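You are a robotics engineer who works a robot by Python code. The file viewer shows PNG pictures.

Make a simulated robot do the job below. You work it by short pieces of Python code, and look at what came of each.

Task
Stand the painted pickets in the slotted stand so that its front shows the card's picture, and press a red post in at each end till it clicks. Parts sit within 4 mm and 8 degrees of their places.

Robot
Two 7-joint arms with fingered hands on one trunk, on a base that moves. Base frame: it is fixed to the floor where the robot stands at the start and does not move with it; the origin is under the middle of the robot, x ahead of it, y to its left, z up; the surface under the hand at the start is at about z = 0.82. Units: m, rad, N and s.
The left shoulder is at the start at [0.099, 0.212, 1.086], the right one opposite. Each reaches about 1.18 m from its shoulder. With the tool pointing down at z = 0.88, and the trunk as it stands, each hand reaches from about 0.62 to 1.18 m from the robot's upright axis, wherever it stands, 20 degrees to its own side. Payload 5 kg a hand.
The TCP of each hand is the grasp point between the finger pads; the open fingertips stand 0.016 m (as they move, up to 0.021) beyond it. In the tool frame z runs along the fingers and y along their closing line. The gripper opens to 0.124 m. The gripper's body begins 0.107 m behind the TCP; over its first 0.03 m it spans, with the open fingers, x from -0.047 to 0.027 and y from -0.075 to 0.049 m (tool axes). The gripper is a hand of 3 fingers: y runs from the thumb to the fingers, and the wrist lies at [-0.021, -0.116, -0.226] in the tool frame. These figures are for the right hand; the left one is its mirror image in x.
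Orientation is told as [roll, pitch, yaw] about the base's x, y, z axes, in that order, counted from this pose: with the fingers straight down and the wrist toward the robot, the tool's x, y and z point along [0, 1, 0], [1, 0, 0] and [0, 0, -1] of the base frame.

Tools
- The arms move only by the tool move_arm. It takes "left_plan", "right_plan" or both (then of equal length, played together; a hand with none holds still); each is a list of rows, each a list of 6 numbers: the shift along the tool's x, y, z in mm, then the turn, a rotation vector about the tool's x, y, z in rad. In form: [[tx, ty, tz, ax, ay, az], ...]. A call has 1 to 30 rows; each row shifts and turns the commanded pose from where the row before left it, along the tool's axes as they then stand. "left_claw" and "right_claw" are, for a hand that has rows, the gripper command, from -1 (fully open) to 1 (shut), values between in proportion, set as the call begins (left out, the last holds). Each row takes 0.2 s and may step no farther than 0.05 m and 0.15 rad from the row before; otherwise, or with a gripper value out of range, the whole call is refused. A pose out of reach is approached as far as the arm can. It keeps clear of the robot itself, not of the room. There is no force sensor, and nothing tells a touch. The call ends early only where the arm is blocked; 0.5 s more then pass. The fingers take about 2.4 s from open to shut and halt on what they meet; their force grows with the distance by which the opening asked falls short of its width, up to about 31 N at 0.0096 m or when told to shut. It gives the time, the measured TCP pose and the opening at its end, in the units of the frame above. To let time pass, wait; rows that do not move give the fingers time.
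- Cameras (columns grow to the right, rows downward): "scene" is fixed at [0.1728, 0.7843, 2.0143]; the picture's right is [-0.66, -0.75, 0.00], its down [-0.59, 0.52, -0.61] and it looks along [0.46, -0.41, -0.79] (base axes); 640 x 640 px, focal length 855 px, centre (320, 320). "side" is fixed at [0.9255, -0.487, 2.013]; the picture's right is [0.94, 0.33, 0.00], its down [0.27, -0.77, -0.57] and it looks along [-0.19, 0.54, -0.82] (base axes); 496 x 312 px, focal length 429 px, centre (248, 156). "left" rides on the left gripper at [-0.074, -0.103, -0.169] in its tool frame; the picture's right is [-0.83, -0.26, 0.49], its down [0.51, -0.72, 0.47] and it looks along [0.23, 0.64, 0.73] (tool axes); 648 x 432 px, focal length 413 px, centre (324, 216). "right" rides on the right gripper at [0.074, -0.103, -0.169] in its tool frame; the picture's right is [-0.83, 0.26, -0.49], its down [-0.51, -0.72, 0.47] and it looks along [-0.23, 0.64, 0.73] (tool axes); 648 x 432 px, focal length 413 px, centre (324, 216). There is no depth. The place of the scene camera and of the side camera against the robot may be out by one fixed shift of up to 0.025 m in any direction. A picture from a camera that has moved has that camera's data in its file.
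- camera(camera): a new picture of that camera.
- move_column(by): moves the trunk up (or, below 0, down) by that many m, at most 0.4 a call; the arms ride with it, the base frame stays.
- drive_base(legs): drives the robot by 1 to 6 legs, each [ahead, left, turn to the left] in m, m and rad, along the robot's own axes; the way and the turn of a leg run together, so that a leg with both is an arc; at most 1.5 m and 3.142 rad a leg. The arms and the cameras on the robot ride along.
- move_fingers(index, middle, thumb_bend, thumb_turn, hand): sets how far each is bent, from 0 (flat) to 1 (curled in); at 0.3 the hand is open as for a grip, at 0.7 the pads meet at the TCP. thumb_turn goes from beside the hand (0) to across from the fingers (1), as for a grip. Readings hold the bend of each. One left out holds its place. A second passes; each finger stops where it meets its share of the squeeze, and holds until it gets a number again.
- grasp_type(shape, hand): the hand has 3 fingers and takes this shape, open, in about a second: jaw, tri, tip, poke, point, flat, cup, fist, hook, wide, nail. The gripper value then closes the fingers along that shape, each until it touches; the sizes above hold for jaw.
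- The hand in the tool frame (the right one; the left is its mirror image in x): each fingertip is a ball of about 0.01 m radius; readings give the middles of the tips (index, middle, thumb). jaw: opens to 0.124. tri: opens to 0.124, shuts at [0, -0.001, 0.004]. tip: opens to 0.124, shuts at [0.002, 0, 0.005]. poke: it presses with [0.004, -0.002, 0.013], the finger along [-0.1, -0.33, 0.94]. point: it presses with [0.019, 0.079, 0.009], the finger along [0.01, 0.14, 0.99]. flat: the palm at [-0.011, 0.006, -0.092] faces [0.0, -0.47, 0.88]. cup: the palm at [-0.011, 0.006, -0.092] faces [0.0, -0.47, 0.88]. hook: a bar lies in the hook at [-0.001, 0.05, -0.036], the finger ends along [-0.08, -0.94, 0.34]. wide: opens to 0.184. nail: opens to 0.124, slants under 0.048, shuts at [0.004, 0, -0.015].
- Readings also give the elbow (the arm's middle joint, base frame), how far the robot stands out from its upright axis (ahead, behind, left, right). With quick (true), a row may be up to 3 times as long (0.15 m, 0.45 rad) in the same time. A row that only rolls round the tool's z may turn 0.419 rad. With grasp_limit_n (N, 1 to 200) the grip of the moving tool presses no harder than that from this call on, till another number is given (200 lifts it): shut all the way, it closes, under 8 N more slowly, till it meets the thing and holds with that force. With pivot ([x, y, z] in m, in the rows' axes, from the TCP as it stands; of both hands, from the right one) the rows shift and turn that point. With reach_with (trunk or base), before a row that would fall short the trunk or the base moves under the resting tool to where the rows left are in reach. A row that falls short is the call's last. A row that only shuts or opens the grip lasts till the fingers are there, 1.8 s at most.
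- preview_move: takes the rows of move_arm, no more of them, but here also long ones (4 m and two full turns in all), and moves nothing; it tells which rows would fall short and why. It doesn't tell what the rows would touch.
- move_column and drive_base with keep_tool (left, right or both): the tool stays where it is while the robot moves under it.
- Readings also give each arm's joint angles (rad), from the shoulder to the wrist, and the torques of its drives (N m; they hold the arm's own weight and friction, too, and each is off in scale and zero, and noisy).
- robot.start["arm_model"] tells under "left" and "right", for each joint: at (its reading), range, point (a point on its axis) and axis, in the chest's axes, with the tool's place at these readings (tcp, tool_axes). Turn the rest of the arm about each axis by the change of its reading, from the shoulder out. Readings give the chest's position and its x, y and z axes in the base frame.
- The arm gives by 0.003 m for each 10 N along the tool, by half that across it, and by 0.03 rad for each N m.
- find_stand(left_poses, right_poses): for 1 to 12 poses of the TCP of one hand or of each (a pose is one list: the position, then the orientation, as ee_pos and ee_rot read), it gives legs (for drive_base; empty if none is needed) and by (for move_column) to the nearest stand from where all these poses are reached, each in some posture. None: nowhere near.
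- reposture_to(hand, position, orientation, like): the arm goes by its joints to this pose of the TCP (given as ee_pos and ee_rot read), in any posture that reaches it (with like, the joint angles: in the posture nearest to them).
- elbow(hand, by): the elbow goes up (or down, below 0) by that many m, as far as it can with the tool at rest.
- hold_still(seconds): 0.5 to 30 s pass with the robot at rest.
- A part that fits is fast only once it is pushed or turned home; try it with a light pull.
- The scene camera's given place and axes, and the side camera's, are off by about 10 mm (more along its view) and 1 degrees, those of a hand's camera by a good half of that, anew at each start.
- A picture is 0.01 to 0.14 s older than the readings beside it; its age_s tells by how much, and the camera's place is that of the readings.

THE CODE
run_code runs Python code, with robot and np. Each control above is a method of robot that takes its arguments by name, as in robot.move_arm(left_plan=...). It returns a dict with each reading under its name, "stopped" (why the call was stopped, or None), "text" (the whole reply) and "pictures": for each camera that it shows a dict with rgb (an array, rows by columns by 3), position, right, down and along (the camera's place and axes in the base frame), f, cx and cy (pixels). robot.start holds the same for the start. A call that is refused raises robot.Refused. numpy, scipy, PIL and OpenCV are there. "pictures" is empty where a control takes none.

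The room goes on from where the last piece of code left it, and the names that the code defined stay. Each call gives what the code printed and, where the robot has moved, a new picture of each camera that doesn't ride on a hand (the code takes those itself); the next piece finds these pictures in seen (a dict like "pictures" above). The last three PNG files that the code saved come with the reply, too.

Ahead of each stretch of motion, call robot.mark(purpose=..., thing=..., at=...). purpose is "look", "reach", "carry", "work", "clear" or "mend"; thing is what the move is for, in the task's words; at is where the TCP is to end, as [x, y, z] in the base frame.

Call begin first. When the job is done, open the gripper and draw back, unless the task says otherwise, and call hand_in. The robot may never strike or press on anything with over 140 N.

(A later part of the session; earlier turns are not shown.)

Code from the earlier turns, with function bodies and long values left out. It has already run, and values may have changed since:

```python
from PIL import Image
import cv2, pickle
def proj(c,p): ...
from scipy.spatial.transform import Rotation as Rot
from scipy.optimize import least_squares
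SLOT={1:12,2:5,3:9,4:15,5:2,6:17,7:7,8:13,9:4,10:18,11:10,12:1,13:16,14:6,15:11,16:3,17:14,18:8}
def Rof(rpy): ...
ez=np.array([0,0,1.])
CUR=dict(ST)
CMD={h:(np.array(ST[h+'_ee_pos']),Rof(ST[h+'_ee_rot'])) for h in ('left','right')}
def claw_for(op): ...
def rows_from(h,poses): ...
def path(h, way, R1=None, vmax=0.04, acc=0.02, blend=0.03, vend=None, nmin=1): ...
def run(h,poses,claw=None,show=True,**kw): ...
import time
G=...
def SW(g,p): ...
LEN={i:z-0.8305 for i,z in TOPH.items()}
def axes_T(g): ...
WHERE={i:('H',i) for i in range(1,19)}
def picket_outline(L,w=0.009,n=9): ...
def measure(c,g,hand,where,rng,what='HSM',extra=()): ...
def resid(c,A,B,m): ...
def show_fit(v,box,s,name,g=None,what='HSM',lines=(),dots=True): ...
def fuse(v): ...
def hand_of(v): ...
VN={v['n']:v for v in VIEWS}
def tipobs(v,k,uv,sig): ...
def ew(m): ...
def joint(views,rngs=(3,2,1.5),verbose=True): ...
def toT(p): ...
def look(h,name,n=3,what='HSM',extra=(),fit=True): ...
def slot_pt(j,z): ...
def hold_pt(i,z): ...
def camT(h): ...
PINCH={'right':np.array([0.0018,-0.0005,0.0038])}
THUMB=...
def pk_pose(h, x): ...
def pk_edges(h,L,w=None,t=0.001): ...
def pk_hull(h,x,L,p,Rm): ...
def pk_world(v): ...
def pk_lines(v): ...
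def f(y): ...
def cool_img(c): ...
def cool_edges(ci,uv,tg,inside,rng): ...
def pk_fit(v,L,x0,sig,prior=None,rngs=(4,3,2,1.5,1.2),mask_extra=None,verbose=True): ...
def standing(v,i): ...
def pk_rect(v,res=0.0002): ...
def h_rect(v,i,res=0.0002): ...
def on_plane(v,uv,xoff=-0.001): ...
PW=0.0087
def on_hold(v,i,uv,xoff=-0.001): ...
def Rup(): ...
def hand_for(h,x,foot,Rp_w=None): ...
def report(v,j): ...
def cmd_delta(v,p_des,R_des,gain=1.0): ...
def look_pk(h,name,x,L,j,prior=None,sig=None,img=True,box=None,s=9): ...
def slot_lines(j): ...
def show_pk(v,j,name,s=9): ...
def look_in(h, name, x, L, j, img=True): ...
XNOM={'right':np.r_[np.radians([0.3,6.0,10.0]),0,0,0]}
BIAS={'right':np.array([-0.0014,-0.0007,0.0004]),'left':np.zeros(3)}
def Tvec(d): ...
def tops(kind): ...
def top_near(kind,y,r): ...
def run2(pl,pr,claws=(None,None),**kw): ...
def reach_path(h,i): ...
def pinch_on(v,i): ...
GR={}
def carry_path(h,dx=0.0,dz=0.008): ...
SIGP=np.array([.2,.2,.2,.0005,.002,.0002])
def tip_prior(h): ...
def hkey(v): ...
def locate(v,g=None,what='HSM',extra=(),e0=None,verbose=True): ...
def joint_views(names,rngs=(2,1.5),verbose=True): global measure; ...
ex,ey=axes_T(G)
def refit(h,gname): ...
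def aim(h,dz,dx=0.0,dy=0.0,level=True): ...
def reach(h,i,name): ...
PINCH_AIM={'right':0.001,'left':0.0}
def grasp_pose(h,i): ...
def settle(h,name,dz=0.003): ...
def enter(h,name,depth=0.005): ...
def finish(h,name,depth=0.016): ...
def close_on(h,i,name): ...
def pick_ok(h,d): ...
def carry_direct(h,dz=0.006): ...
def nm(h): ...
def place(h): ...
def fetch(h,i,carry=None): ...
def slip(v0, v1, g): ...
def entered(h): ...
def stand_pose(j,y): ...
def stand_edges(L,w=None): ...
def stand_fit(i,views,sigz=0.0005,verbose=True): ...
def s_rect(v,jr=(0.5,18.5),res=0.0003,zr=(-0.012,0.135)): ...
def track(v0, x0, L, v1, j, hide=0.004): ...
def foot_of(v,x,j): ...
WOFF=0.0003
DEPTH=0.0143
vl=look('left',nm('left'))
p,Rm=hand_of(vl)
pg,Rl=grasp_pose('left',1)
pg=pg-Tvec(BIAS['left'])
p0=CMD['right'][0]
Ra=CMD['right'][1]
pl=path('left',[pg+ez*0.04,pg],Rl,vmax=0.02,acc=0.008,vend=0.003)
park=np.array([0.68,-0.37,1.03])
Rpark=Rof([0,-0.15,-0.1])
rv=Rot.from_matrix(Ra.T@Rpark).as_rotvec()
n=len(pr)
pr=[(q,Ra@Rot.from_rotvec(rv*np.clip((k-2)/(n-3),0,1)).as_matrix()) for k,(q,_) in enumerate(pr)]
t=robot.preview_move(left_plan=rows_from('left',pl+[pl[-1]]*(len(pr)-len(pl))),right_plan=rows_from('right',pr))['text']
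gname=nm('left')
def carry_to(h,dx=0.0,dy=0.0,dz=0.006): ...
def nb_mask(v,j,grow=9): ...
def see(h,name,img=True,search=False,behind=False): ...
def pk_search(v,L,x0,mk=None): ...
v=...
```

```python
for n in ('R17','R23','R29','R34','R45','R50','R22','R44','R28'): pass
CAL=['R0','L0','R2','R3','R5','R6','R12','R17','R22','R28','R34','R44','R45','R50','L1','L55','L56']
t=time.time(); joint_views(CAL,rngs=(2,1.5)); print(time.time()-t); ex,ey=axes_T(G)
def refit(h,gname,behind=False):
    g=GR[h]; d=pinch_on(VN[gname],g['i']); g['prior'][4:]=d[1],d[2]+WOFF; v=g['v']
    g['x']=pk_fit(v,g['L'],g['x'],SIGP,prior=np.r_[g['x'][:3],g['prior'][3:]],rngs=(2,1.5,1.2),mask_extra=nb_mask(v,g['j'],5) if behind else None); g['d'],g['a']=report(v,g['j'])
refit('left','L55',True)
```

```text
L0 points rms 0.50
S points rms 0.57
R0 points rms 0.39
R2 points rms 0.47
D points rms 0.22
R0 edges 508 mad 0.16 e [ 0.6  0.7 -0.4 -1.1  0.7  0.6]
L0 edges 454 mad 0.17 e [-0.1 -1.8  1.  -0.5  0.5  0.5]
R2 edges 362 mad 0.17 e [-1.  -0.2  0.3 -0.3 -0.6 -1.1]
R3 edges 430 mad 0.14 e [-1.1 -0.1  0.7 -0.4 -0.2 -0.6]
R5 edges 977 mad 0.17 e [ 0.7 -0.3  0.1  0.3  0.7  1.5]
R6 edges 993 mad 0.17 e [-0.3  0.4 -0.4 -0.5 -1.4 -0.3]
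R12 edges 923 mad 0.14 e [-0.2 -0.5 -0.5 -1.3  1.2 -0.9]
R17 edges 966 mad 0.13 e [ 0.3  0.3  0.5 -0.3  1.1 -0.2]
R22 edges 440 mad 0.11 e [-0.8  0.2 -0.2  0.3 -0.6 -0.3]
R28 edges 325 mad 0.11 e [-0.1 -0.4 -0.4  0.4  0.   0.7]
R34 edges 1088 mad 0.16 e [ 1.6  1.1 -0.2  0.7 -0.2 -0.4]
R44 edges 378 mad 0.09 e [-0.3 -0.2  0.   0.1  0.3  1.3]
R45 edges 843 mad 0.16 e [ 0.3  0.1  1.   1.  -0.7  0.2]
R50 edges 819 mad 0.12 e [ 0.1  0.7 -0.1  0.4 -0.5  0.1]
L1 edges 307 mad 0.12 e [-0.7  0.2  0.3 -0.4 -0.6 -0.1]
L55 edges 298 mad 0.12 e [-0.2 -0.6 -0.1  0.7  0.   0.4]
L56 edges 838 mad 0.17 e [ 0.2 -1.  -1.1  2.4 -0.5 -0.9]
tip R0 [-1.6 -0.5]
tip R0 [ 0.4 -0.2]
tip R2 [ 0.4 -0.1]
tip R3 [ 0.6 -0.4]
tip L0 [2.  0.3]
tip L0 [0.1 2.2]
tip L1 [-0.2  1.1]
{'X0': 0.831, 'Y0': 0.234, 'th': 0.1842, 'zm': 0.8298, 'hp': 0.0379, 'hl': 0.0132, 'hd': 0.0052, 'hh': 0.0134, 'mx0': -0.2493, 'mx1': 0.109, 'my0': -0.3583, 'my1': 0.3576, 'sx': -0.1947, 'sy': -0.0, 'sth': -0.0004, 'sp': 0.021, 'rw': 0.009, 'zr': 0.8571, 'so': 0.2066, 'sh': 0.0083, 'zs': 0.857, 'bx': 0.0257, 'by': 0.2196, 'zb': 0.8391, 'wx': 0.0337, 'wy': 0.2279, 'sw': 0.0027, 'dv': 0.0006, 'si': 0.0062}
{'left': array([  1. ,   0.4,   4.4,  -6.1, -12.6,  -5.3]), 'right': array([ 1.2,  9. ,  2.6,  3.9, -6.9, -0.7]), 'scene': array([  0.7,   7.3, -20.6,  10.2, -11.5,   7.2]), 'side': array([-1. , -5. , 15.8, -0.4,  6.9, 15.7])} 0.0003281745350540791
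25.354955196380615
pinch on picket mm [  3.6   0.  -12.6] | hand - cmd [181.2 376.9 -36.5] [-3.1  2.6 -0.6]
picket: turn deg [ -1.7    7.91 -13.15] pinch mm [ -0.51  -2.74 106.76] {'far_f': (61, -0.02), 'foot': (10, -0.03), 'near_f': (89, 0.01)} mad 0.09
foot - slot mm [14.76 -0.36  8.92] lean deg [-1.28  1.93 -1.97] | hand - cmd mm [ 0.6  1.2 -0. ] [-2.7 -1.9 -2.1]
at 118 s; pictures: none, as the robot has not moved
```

```python
def slide_in(h,name,dz_end=0.003):
    g=GR[h]; z=g['d'][2]
    p1,R1=aim(h,max(z-0.001,dz_end+0.002),level=True); p2,_=aim(h,dz_end,level=True)
    pa,_=aim(h,z,dx=g['d'][0]*0.75,level=True)
    pts=path(h,[pa,p1,p2],R1,vmax=0.011,acc=0.005,vend=0.002,blend=0.004,nmin=3)
    Ra=CMD[h][1]; rv=Rot.from_matrix(Ra.T@R1).as_rotvec()
    # turn about the foot, and finish the turn within the first two rows
    o,_=pk_pose(h,g['x']); f0=CMD[h][0]+Ra@o; fs=[q+R1@o for q in (pa,p1,p2)]
    keep=CMD[h]; CMD[h]=(f0,Ra); fp=path(h,fs,R1,vmax=0.011,acc=0.005,vend=0.002,blend=0.004,nmin=3); CMD[h]=keep
    pts=[]
    for k,(f,_) in enumerate(fp):
        Rk=Ra@Rot.from_rotvec(rv*min(1,(k+1)/2)).as_matrix(); pts.append((f-Rk@o,Rk))
    run(h,pts,show=False); return see(h,name)
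def look_track(h,name,img=True):
    g=GR[h]; v=look(h,name,fit=False); v['extra']=[pk_hull(h,g['x'],g['L'],v['p0'],v['R0'])]; locate(v,extra=v['extra'],verbose=False)
    x2,y=track(g['v'],g['x'],g['L'],v,g['j']); v['pk']=x2; v['pkL']=g['L']
    d=foot_of(v,x2,g['j'])/1000; p,Rm=hand_of(v)
    print(name,'foot really at mm',(d*1000).round(1),'unmoved it would be',foot_of(v,g['x'],g['j']).round(1),'slide mm %.1f'%(y[2]*1000),'hand - cmd',((toT(p)-toT(CMD[h][0]))*1000).round(1))
    g['d2']=d; g['v2']=v; g['slide']=y[2]
    if img: show_pk(v,g['j'],'a.png')
    return v
def enter(h,name,depth=0.0065):
    g=GR[h]; z=g['d'][2]; z1=max(0.002,z-0.002); p1,R1=aim(h,z1,level=False); p2=p1-ez*(z1+depth)
    run(h,[(p1,R1),(p1*0.65+p2*0.35,R1),(p2,R1)],show=False)
    look_track(h,name); return g['d2'][2]<-0.0045 and abs(g['slide'])<0.0015
def seat(h,name):
    g=GR[h]; pc,Rc=CMD[h]; d=g['d2']; dz=d[2]+DEPTH; fr=foot_of(g['v2'],g['x'],g['j'])/1000; lat=-0.5*(ex*fr[0]+ey*fr[1])
    run(h,[(pc+lat-ez*dz*0.6,Rc),(pc+lat-ez*dz,Rc)],show=False)
    look_track(h,name); return g['d2'][2]<-0.012 and abs(g['slide'])<0.0025
def release(h,name):
    g=GR[h]
    robot.mark(purpose='clear',thing='picket in slot %d'%g['j'],at=[float(q) for q in CMD[h][0]])
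    run(h,[CMD[h]],claw=claw_for(0.024),show=False); WHERE[g['i']]=('S',g['j'])
    vb=look(h,name)
    box=(205,240,375,385) if h=='right' else (275,255,445,400)
    ims=[np.array(Image.fromarray(v['pic']['rgb']).crop(box).resize((560,478),Image.BICUBIC)) for v in (g['v'],g['v2'],vb)]
    Image.fromarray(np.hstack(ims)).save('b.png'); return vb
def centred(h):
    g=GR[h]; return abs(g['d'][0])<0.002 and abs(g['d'][1])<0.0013 and g['d'][2]<0.008 and np.abs(g['a']).max()<2.5
v=slide_in('left',nm('left'))
if centred('left'): print(enter('left',nm('left')))
```

```text
picket: turn deg [ -1.66   7.79 -11.  ] pinch mm [ -0.35  -2.62 106.77] {'far_f': (61, 0.04), 'foot': (10, -0.06), 'near_f': (89, 0.02)} mad 0.09
L57 n 946 mad 0.15 e [ 0.2 -0.8 -0.1  0.9 -0.3  0.2]
foot - slot mm [-0.52  0.14  2.38] lean deg [-0.07  0.05  1.99] | hand - cmd mm [ 0.5  1.6 -0.6] [-3.1  1.6 -4.9]
L58 foot really at mm [ 0.7  0.7 -5.6] unmoved it would be [ 0.9 -1.  -5.4] slide mm -0.3 hand - cmd [1.3 0.5 0.5]
True
at 120 s; pictures: scene, side, a.png
```

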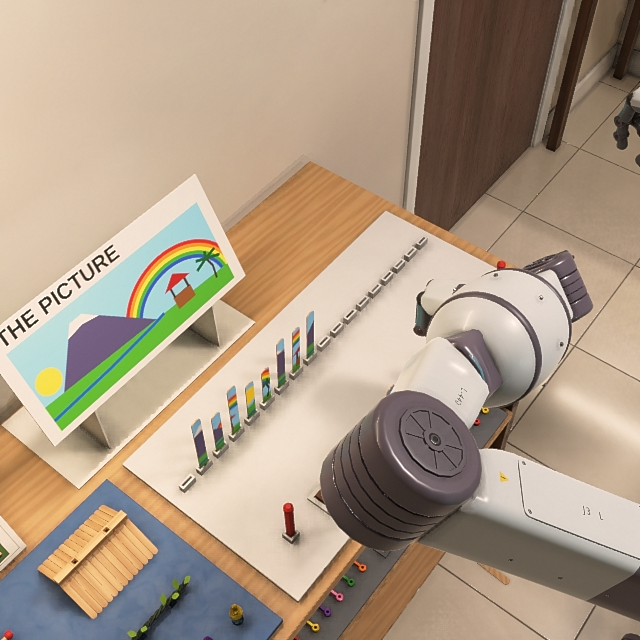

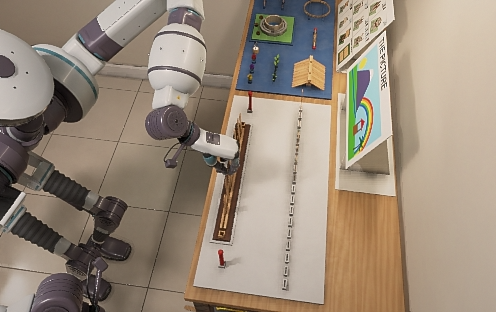

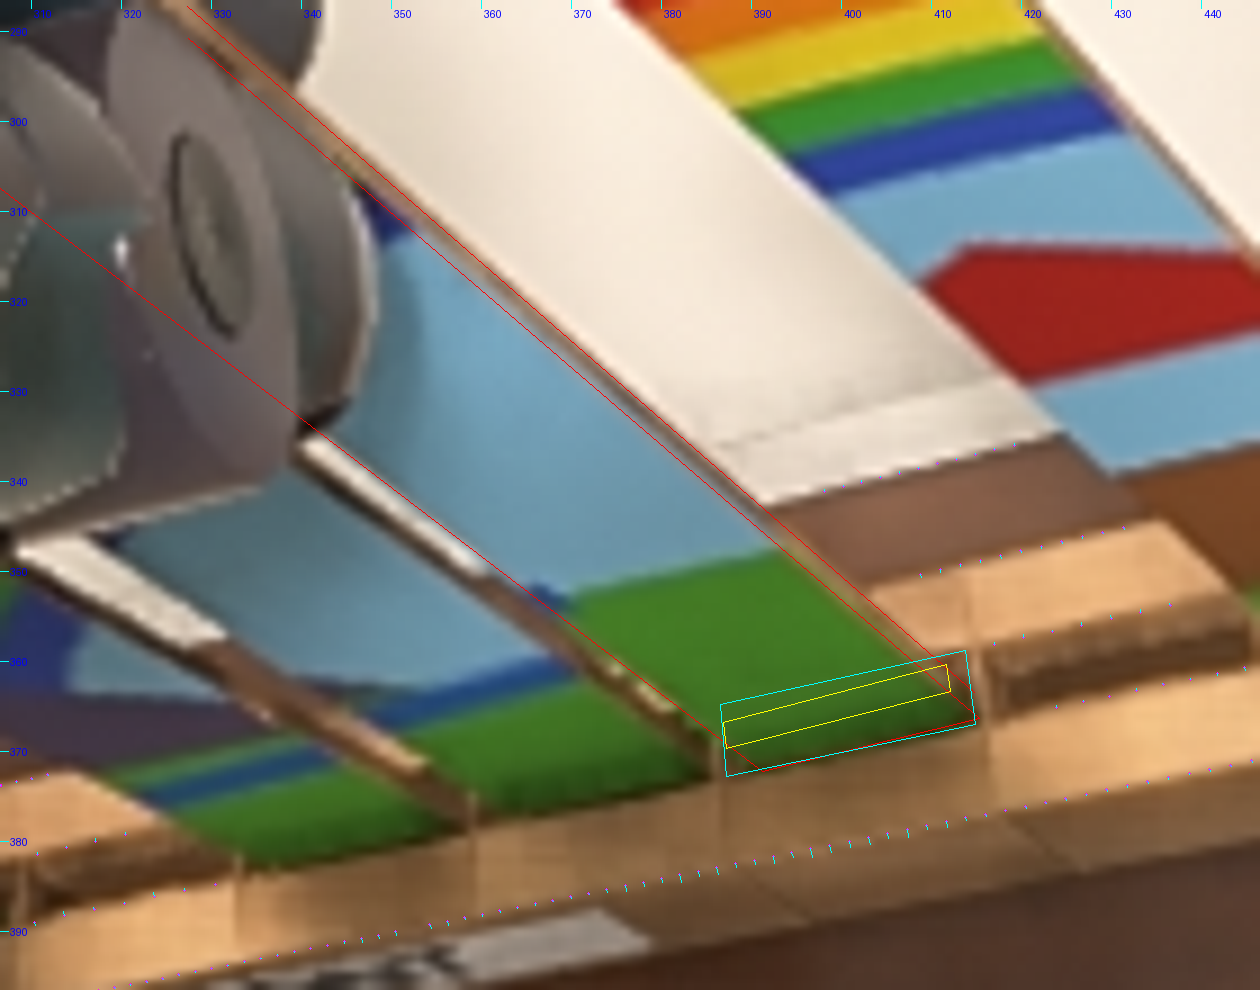

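```python
ok=seat('left',nm('left')); print(ok)
if ok: release('left',nm('left'))
```

```text
L59 foot really at mm [  1.    1.1 -15.8] unmoved it would be [  1.   -0.1 -15.8] slide mm -0.1 hand - cmd [ 2.1  0.9 -1.2]
True
L60 n 851 mad 0.16 e [-0.7 -0.1 -0.1  0.5 -1.   0.7]
at 122 s; pictures: scene, side, a.png, b.png
```

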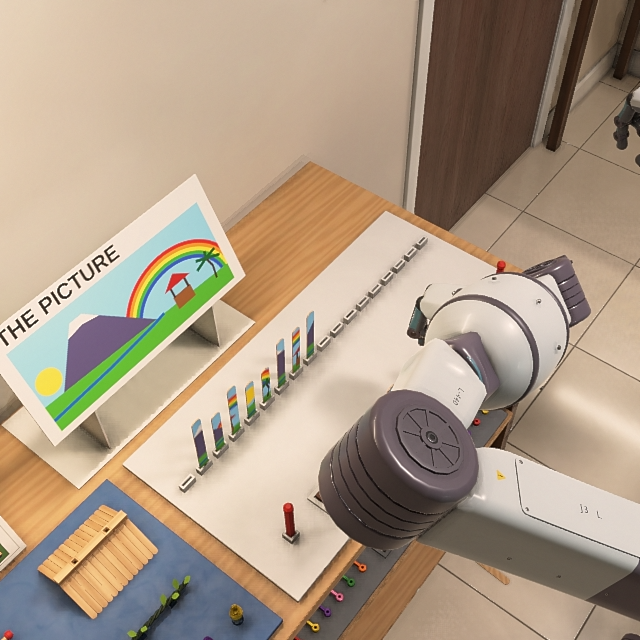

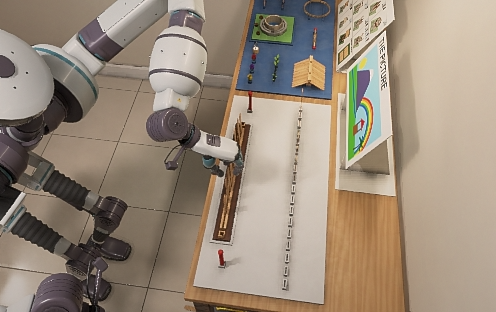

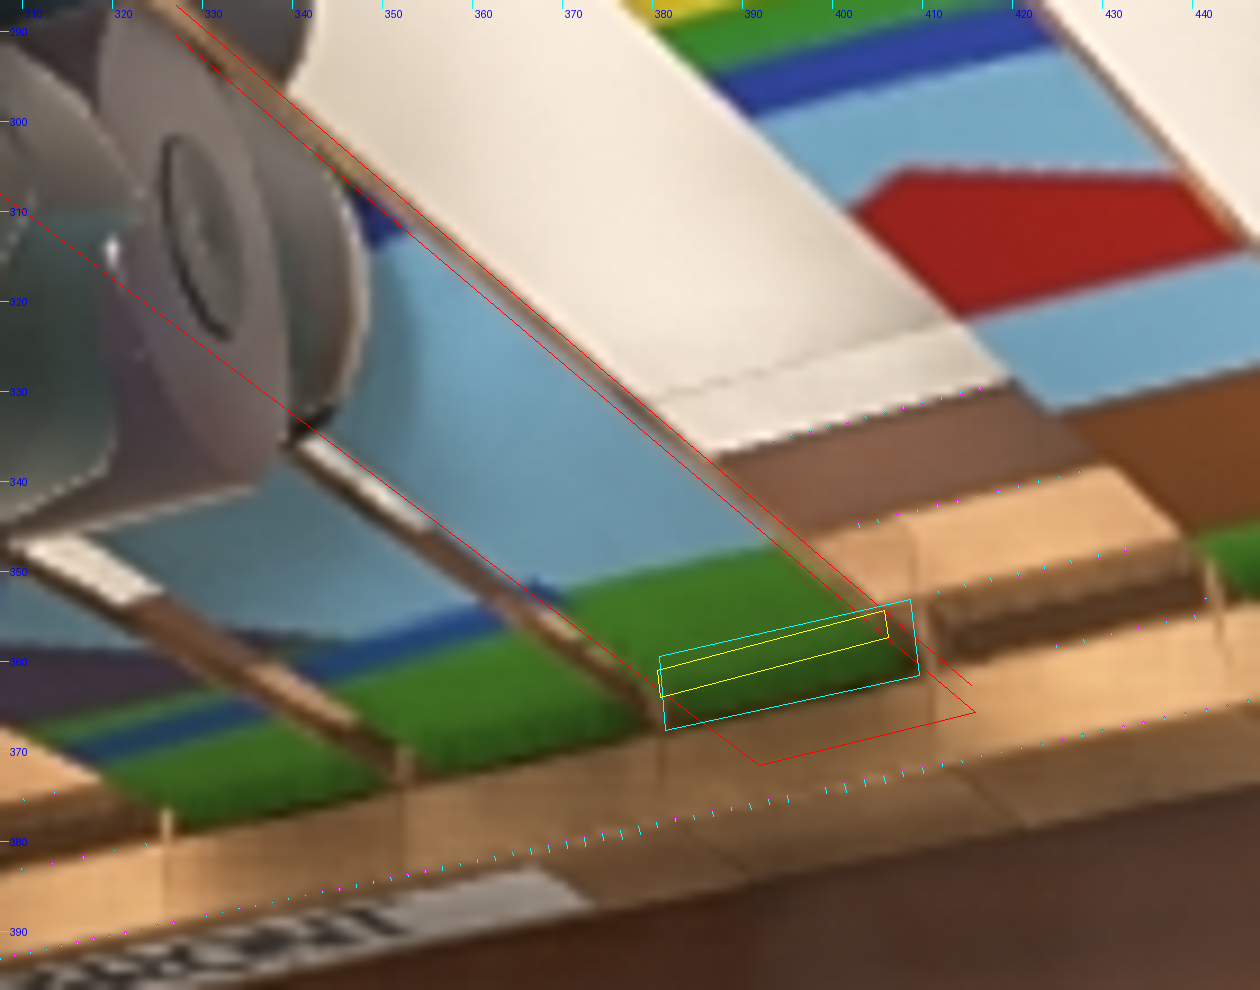

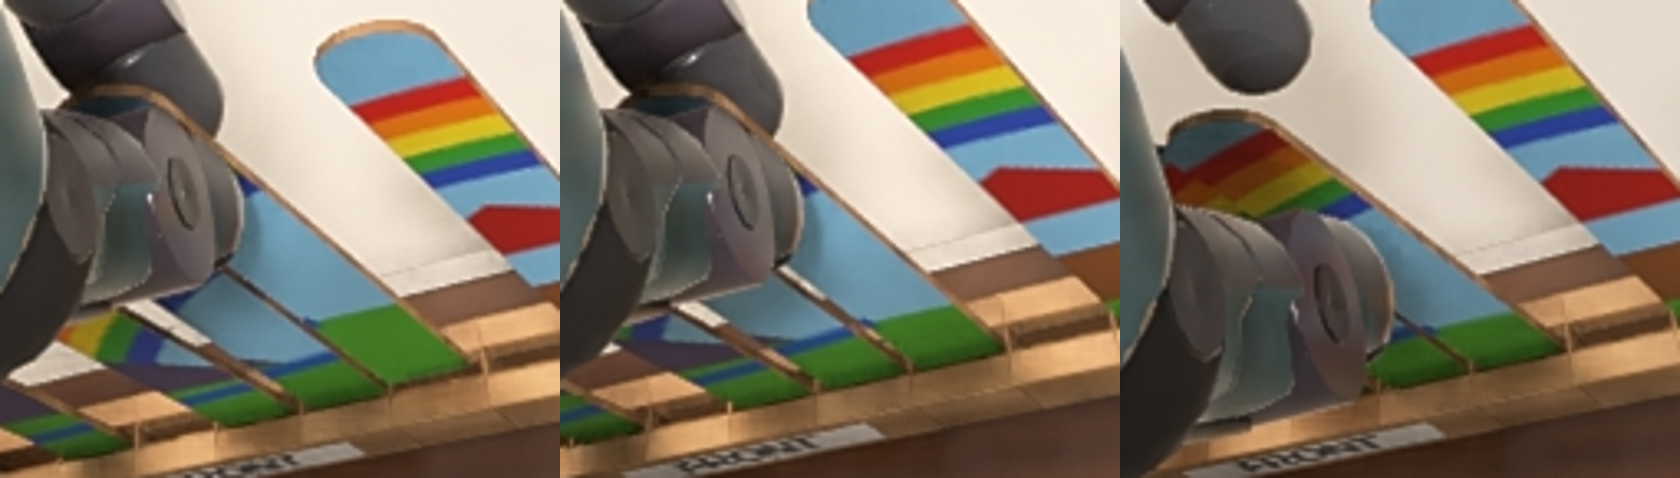

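```python
WO={'right':0.0003,'left':-0.0007}
XNOM['left']=np.r_[np.radians([-1.2,7.0,-12.0]),0,0,0]; BIAS['left']=np.array([0.0005,0.0007,-0.0003])
def close_on(h,i,name):
    r=run(h,[CMD[h]],claw=1.0,grasp_limit_n=12,show=False); print('opening',r[h+'_opening'],r[h+'_fingertips'])
    v=look(h,name); d=pinch_on(v,i)
    x=XNOM[h].copy(); x[3]=tip_prior(h); x[4]=d[1]+(0.001 if h=='right' else -0.002); x[5]=d[2]+WO[h]
    GR[h]=dict(i=i,j=SLOT[i],x=x,prior=x.copy(),L=LEN[i]+WO[h],vg=v); return v
def gap_height(i):
    j=SLOT[i]; ln=[LEN[k] for k,(kk,jj) in WHERE.items() if kk=='S' and abs(jj-j)==1]
    return max([0.007]+[l-LEN[i]+0.010 for l in ln])
def fetch(h,i):
    v,d=reach(h,i,nm(h))
    if not pick_ok(h,d): print('CHECK PICK'); return False
    close_on(h,i,nm(h))
    if carry_to(h,dx=0.012,dz=gap_height(i)) is None: return False
    see(h,nm(h),search=True,behind=True); return True
fetch('left',8)
```

```text
L61 n 472 mad 0.14 e [-2.3 -0.1  0.4  1.2 -0.1 -0.3]
pinch on picket mm [  1.9   1.4 -13.5] | hand - cmd [ 0.9  2.1 -0.8] [-1.1  0.2  1.4]
opening 0.0004 [[-0.0045, 0.0065, 0.0049], [0.0119, -0.0049, -0.0593], [0.0004, -0.0096, 0.003]]
L62 n 516 mad 0.16 e [-1.6  0.   0.1  1.7  0.1 -0.1]
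pinch on picket mm [  1.8   0.6 -13.8] | hand - cmd [ 0.8  1.3 -1.1] [-0.6  0.2  0.8]
picket: turn deg [ -2.82   8.67 -13.53] pinch mm [  0.57  -1.79 110.02] {'far_f': (63, 0.0), 'near_f': (9, 0.03)} mad 0.13
L63 n 794 mad 0.15 e [-1.  -0.6 -0.4  2.8 -0.2 -0.2]
foot - slot mm [11.65 -2.52 14.57] lean deg [-1.68  1.25 -1.59] | hand - cmd mm [ 2.1  1.  -0.8] [ 0.8 -4.5  0.5]
at 130 s; pictures: scene, side, c.png, a.png
```

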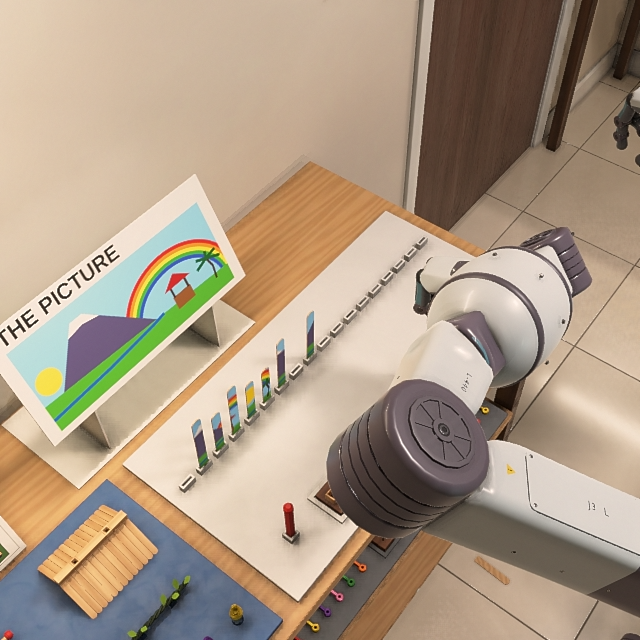

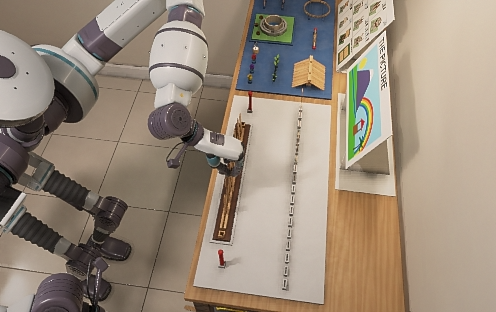

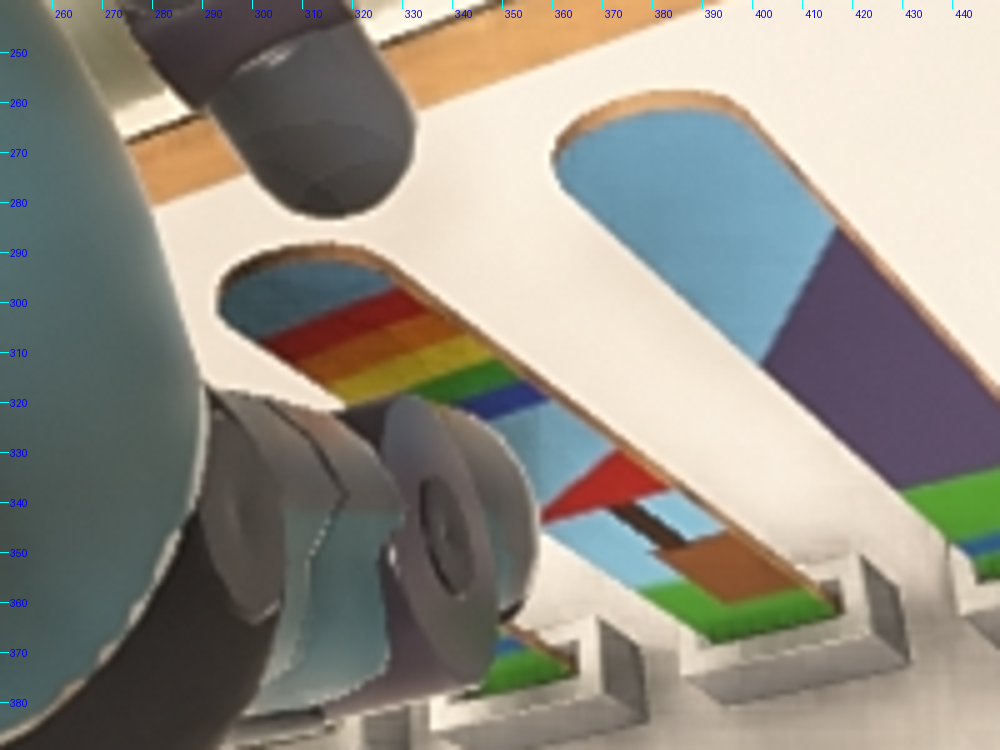

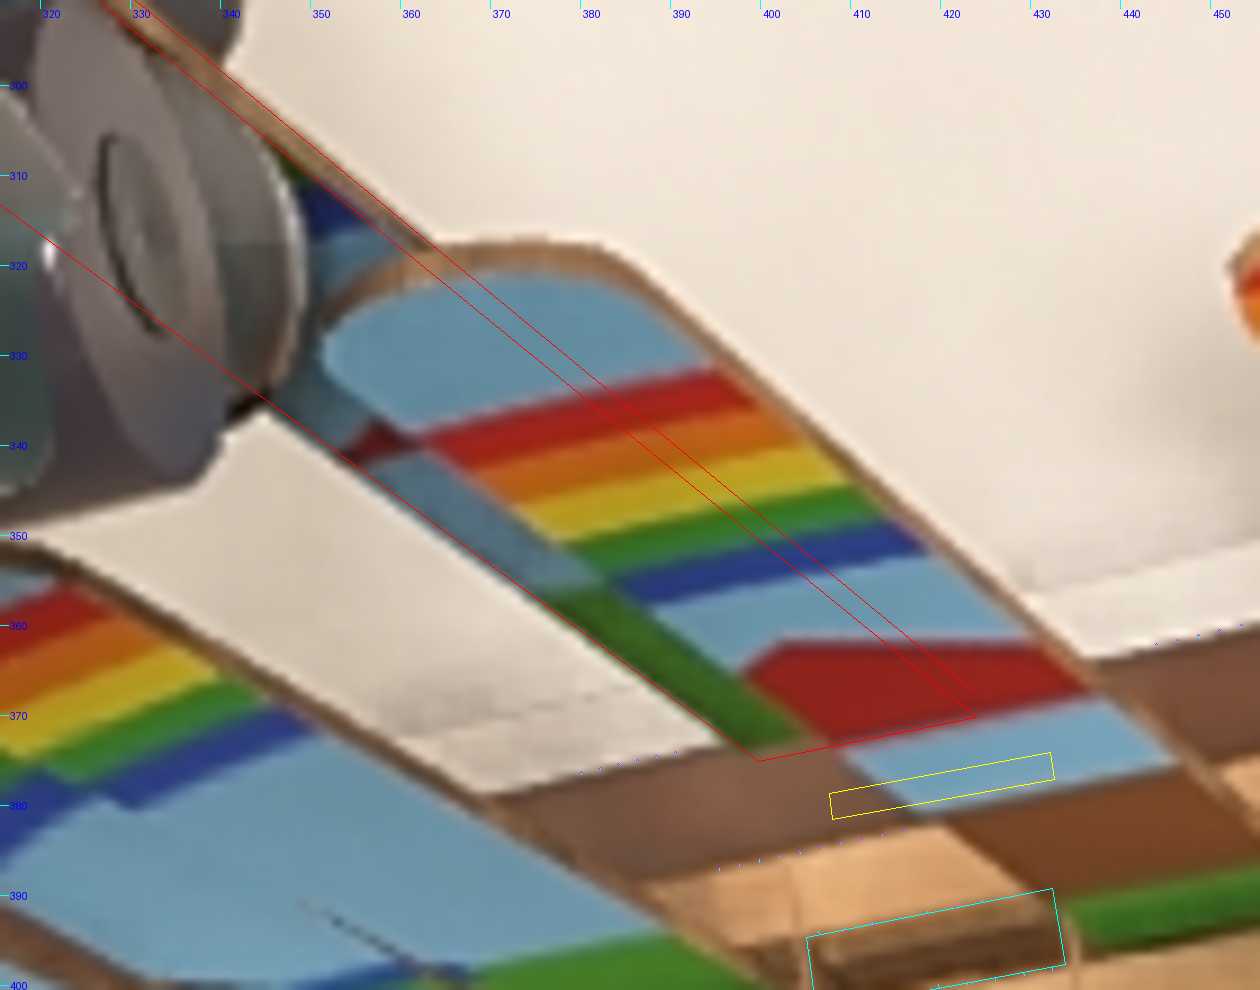

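```python
def pk_corner(h,uv):
    g=GR[h]; v=g['v']; c=camT(h); s=-1 if h=='right' else 1
    def f(y):
        x=g['x'].copy(); x[:2]=y; o,Rp=pk_pose(h,x); return proj(c,o+Rp@[-.001,s*PW,0])-uv
    g['x'][:2]=least_squares(f,g['x'][:2],x_scale=0.01).x; v['pk']=g['x']; g['d'],g['a']=report(v,g['j'])
WO['left']=-0.0012; g=GR['left']; g['prior'][5]-=0.0005; g['x'][5]-=0.0005
pk_corner('left',(398.2,374.3))
v=slide_in('left',nm('left'))
```

```text
foot - slot mm [12.19 -1.69 15.05] lean deg [-1.25  0.98 -1.56] | hand - cmd mm [ 2.1  1.  -0.8] [ 0.8 -4.5  0.5]
picket: turn deg [ -2.32   8.2  -10.22] pinch mm [  0.63  -1.81 109.51] {'far_f': (64, 0.02), 'foot': (10, -0.04), 'near_f': (55, 0.03)} mad 0.13
L64 n 898 mad 0.14 e [-0.4 -0.1  0.2 -0.1 -0.4  0.4]
foot - slot mm [-1.26 -0.15  3.9 ] lean deg [-0.25  0.27  3.3 ] | hand - cmd mm [1.5 1.3 0.1] [-3.2  3.5  0.4]
at 131 s; pictures: scene, side, a.png
```

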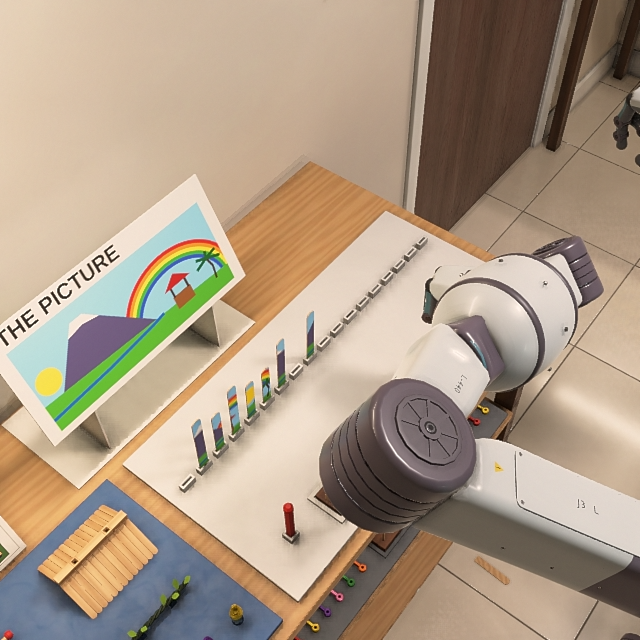

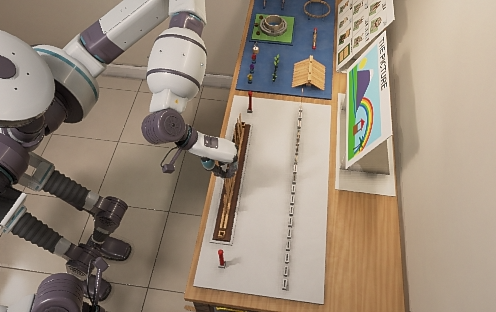

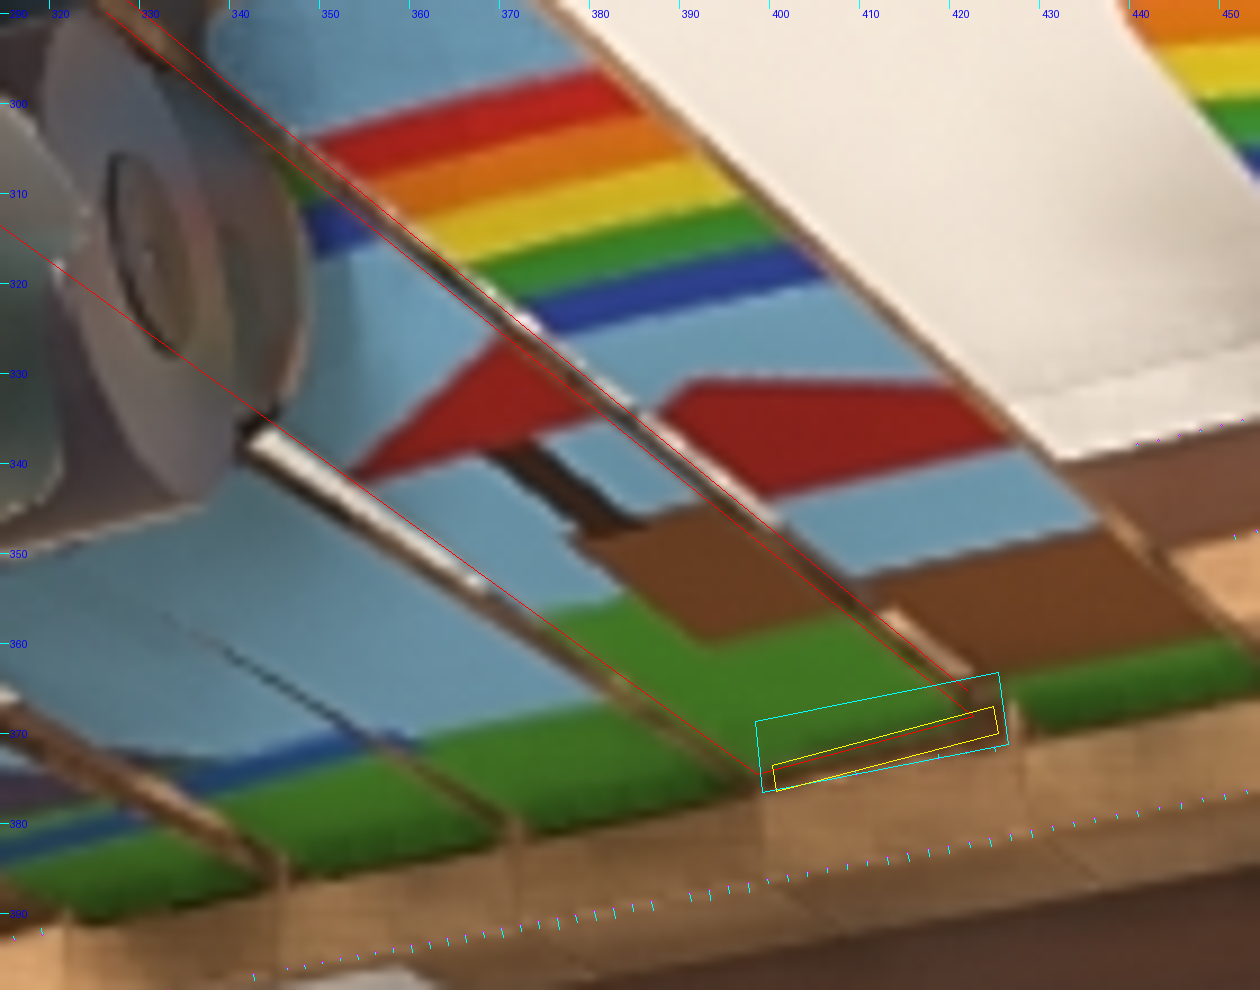

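```python
def enter(h,name,depth=0.0065):
    g=GR[h]; z=g['d'][2]; z1=max(0.0025,z-0.002); level=np.abs(g['a']).max()>2.0
    p1,R1=aim(h,z1,level=level); p2=p1-ez*(z1+depth)
    pts=[(p1,R1),(p1*0.65+p2*0.35,R1),(p2,R1)]
    if level or np.hypot(*g['d'][:2])>0.0015: pts=[(p1,R1),(p1*0.87+p2*0.13,R1)]+pts[1:]
    run(h,pts,show=False)
    look_track(h,name); return g['d2'][2]<-0.0045 and abs(g['slide'])<0.0015
def centred(h):
    g=GR[h]; return abs(g['d'][0])<0.0022 and abs(g['d'][1])<0.0015 and g['d'][2]<0.008 and np.abs(g['a']).max()<4
def place(h):
    if not centred(h): print('NOT CENTRED'); return False
    if not enter(h,nm(h)): print('CHECK ENTRY'); return False
    if not seat(h,nm(h)): print('CHECK SEAT'); return False
    release(h,nm(h)); return True
XNOM['left']=np.r_[np.radians([-1.8,7.6,-10.8]),0,0,0]; BIAS['left']=np.array([0.001,0.0012,-0.0004])
print(place('left'))
```

```text
L65 foot really at mm [ 0.1 -0.1 -6.8] unmoved it would be [-0.9 -0.1 -6.8] slide mm -0.0 hand - cmd [ 0.4  0.9 -0.2]
L66 foot really at mm [  0.1  -0.2 -14.2] unmoved it would be [ -0.    0.5 -14.3] slide mm 0.1 hand - cmd [ 0.9  1.4 -0.1]
L67 n 856 mad 0.18 e [-0.5 -0.1  0.   1.1 -0.8 -0.3]
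True
at 134 s; pictures: scene, side, a.png, b.png
```

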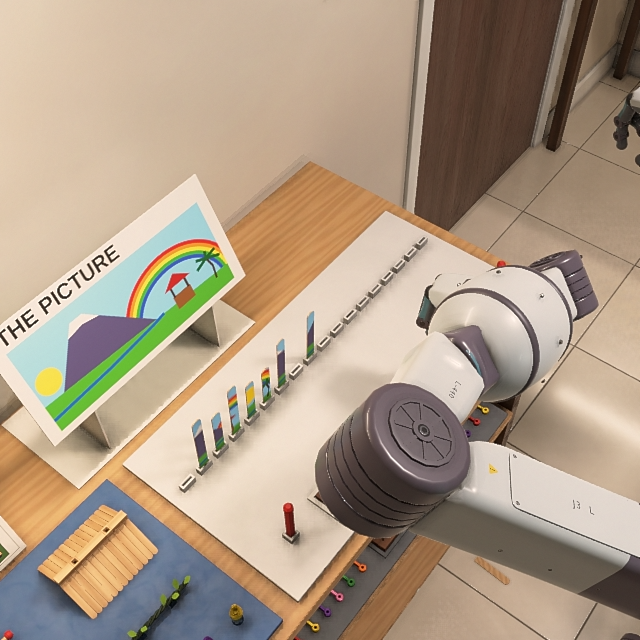

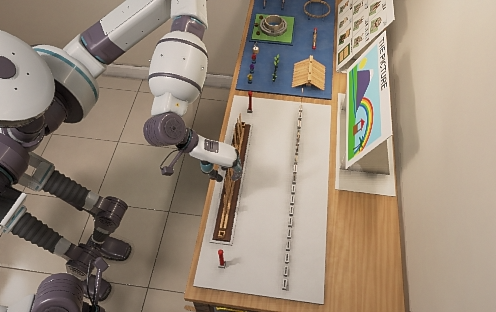

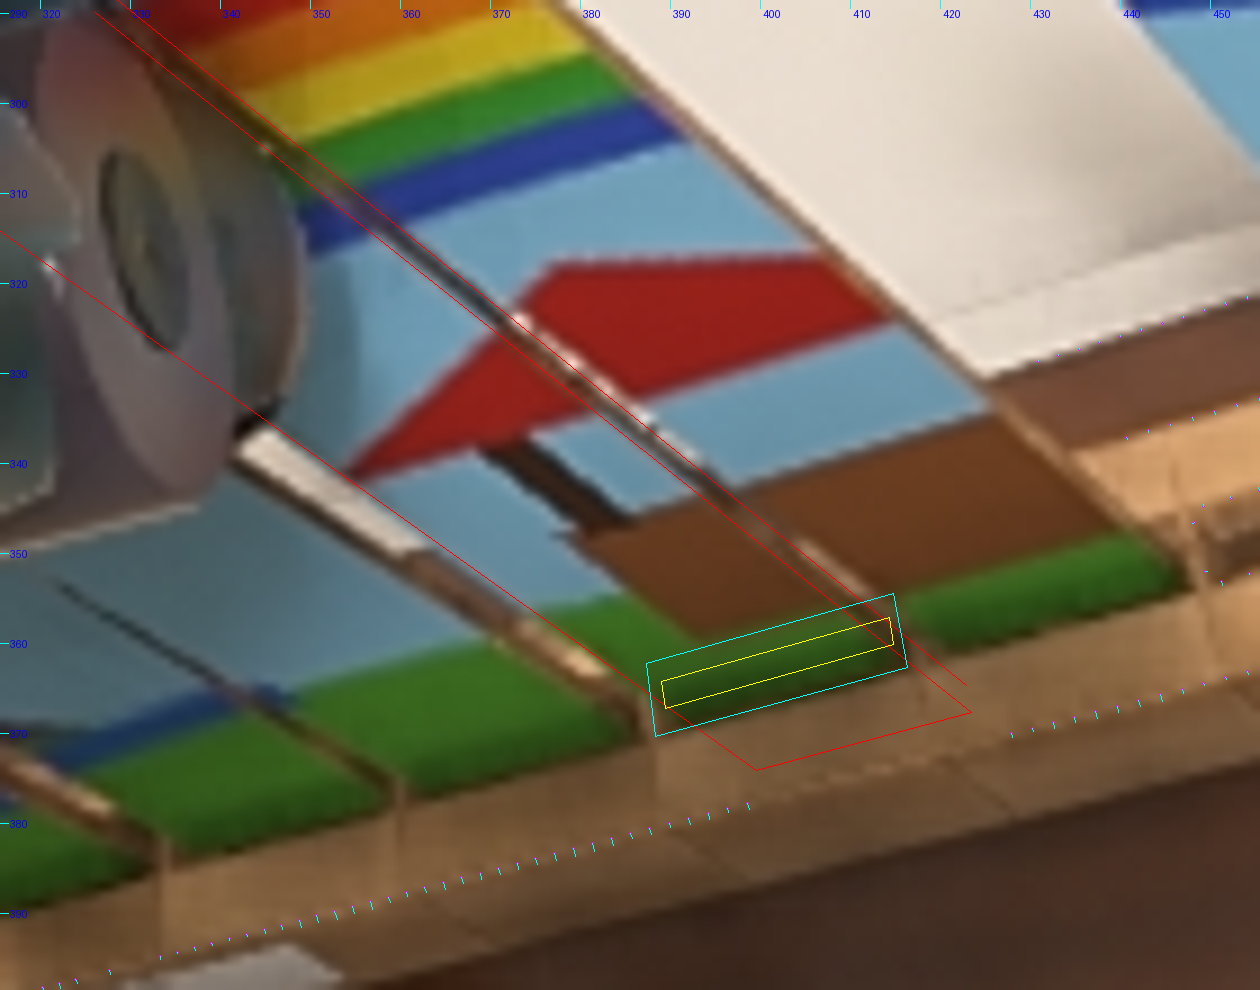

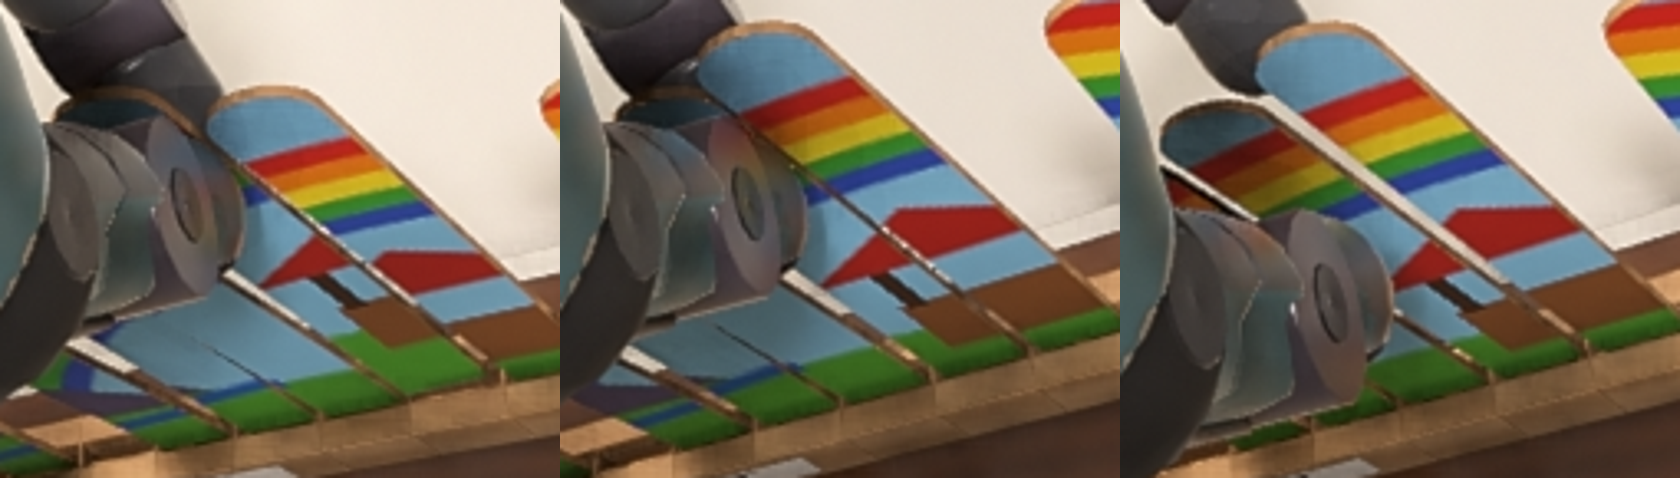

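```python
def see(h,name,img=True,search=False,behind=False):
    g=GR[h]; v=look(h,name,fit=False); g['prior'][3]=tip_prior(h); x=g['x'].copy()
    locate(v,extra=[pk_hull(h,x,g['L'],v['p0'],v['R0'])],verbose=False)
    mk=nb_mask(v,g['j'],3) if behind else None
    if search: x[3]=g['prior'][3]; x=pk_search(v,g['L'],x,mk)
    sig=SIGP.copy(); sig[2]=0.008 if behind else 0.03
    x=pk_fit(v,g['L'],x,sig,prior=np.r_[x[:2],XNOM[h][2],g['prior'][3:]],rngs=(3,2,1.5,1.2),mask_extra=mk)
    v['extra']=[pk_hull(h,x,g['L'],v['p0'],v['R0'])]; locate(v,extra=v['extra'])
    d,a=report(v,g['j'])
    if img: show_pk(v,g['j'],'a.png')
    g['x']=x; g['v']=v; g['d']=d; g['a']=a; return v
def fetch(h,i,dy=0.003):
    v,d=reach(h,i,nm(h))
    if not pick_ok(h,d): print('CHECK PICK'); return False
    close_on(h,i,nm(h))
    if carry_to(h,dx=0.011,dy=dy,dz=gap_height(i)) is None: return False
    see(h,nm(h),search=True,behind=True); return True
fetch('left',4)
```

```text
L68 n 438 mad 0.10 e [-0.3  0.3 -0.4 -0.7 -0.6 -0.1]
pinch on picket mm [  0.9   0.4 -14.1] | hand - cmd [ 0.4  1.6 -1.5] [ 0.1  1.5 -0.6]
opening 0.0 [[-0.0041, 0.0042, 0.005], [0.0127, -0.0054, -0.0597], [0.0005, -0.0124, 0.003]]
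L69 n 439 mad 0.10 e [-0.3  0.1 -0.5 -0.4 -0.5 -0.2]
pinch on picket mm [  0.9   0.2 -13.9] | hand - cmd [ 0.4  1.4 -1.3] [-0.1  1.  -0.8]
picket: turn deg [ -2.75   7.32 -12.95] pinch mm [  3.32  -1.21 122.79] {'far_f': (47, -0.21), 'foot': (4, 0.0), 'near_f': (26, -0.11)} mad 0.24
L70 n 688 mad 0.16 e [-0.4 -0.   0.2  0.8 -1.2 -0.2]
foot - slot mm [12.02  1.06  6.23] lean deg [-0.76 -0.38 -2.29] | hand - cmd mm [ 0.9  1.4 -1.1] [ 0.3 -1.  -1.5]
at 143 s; pictures: scene, side, c.png, a.png
```

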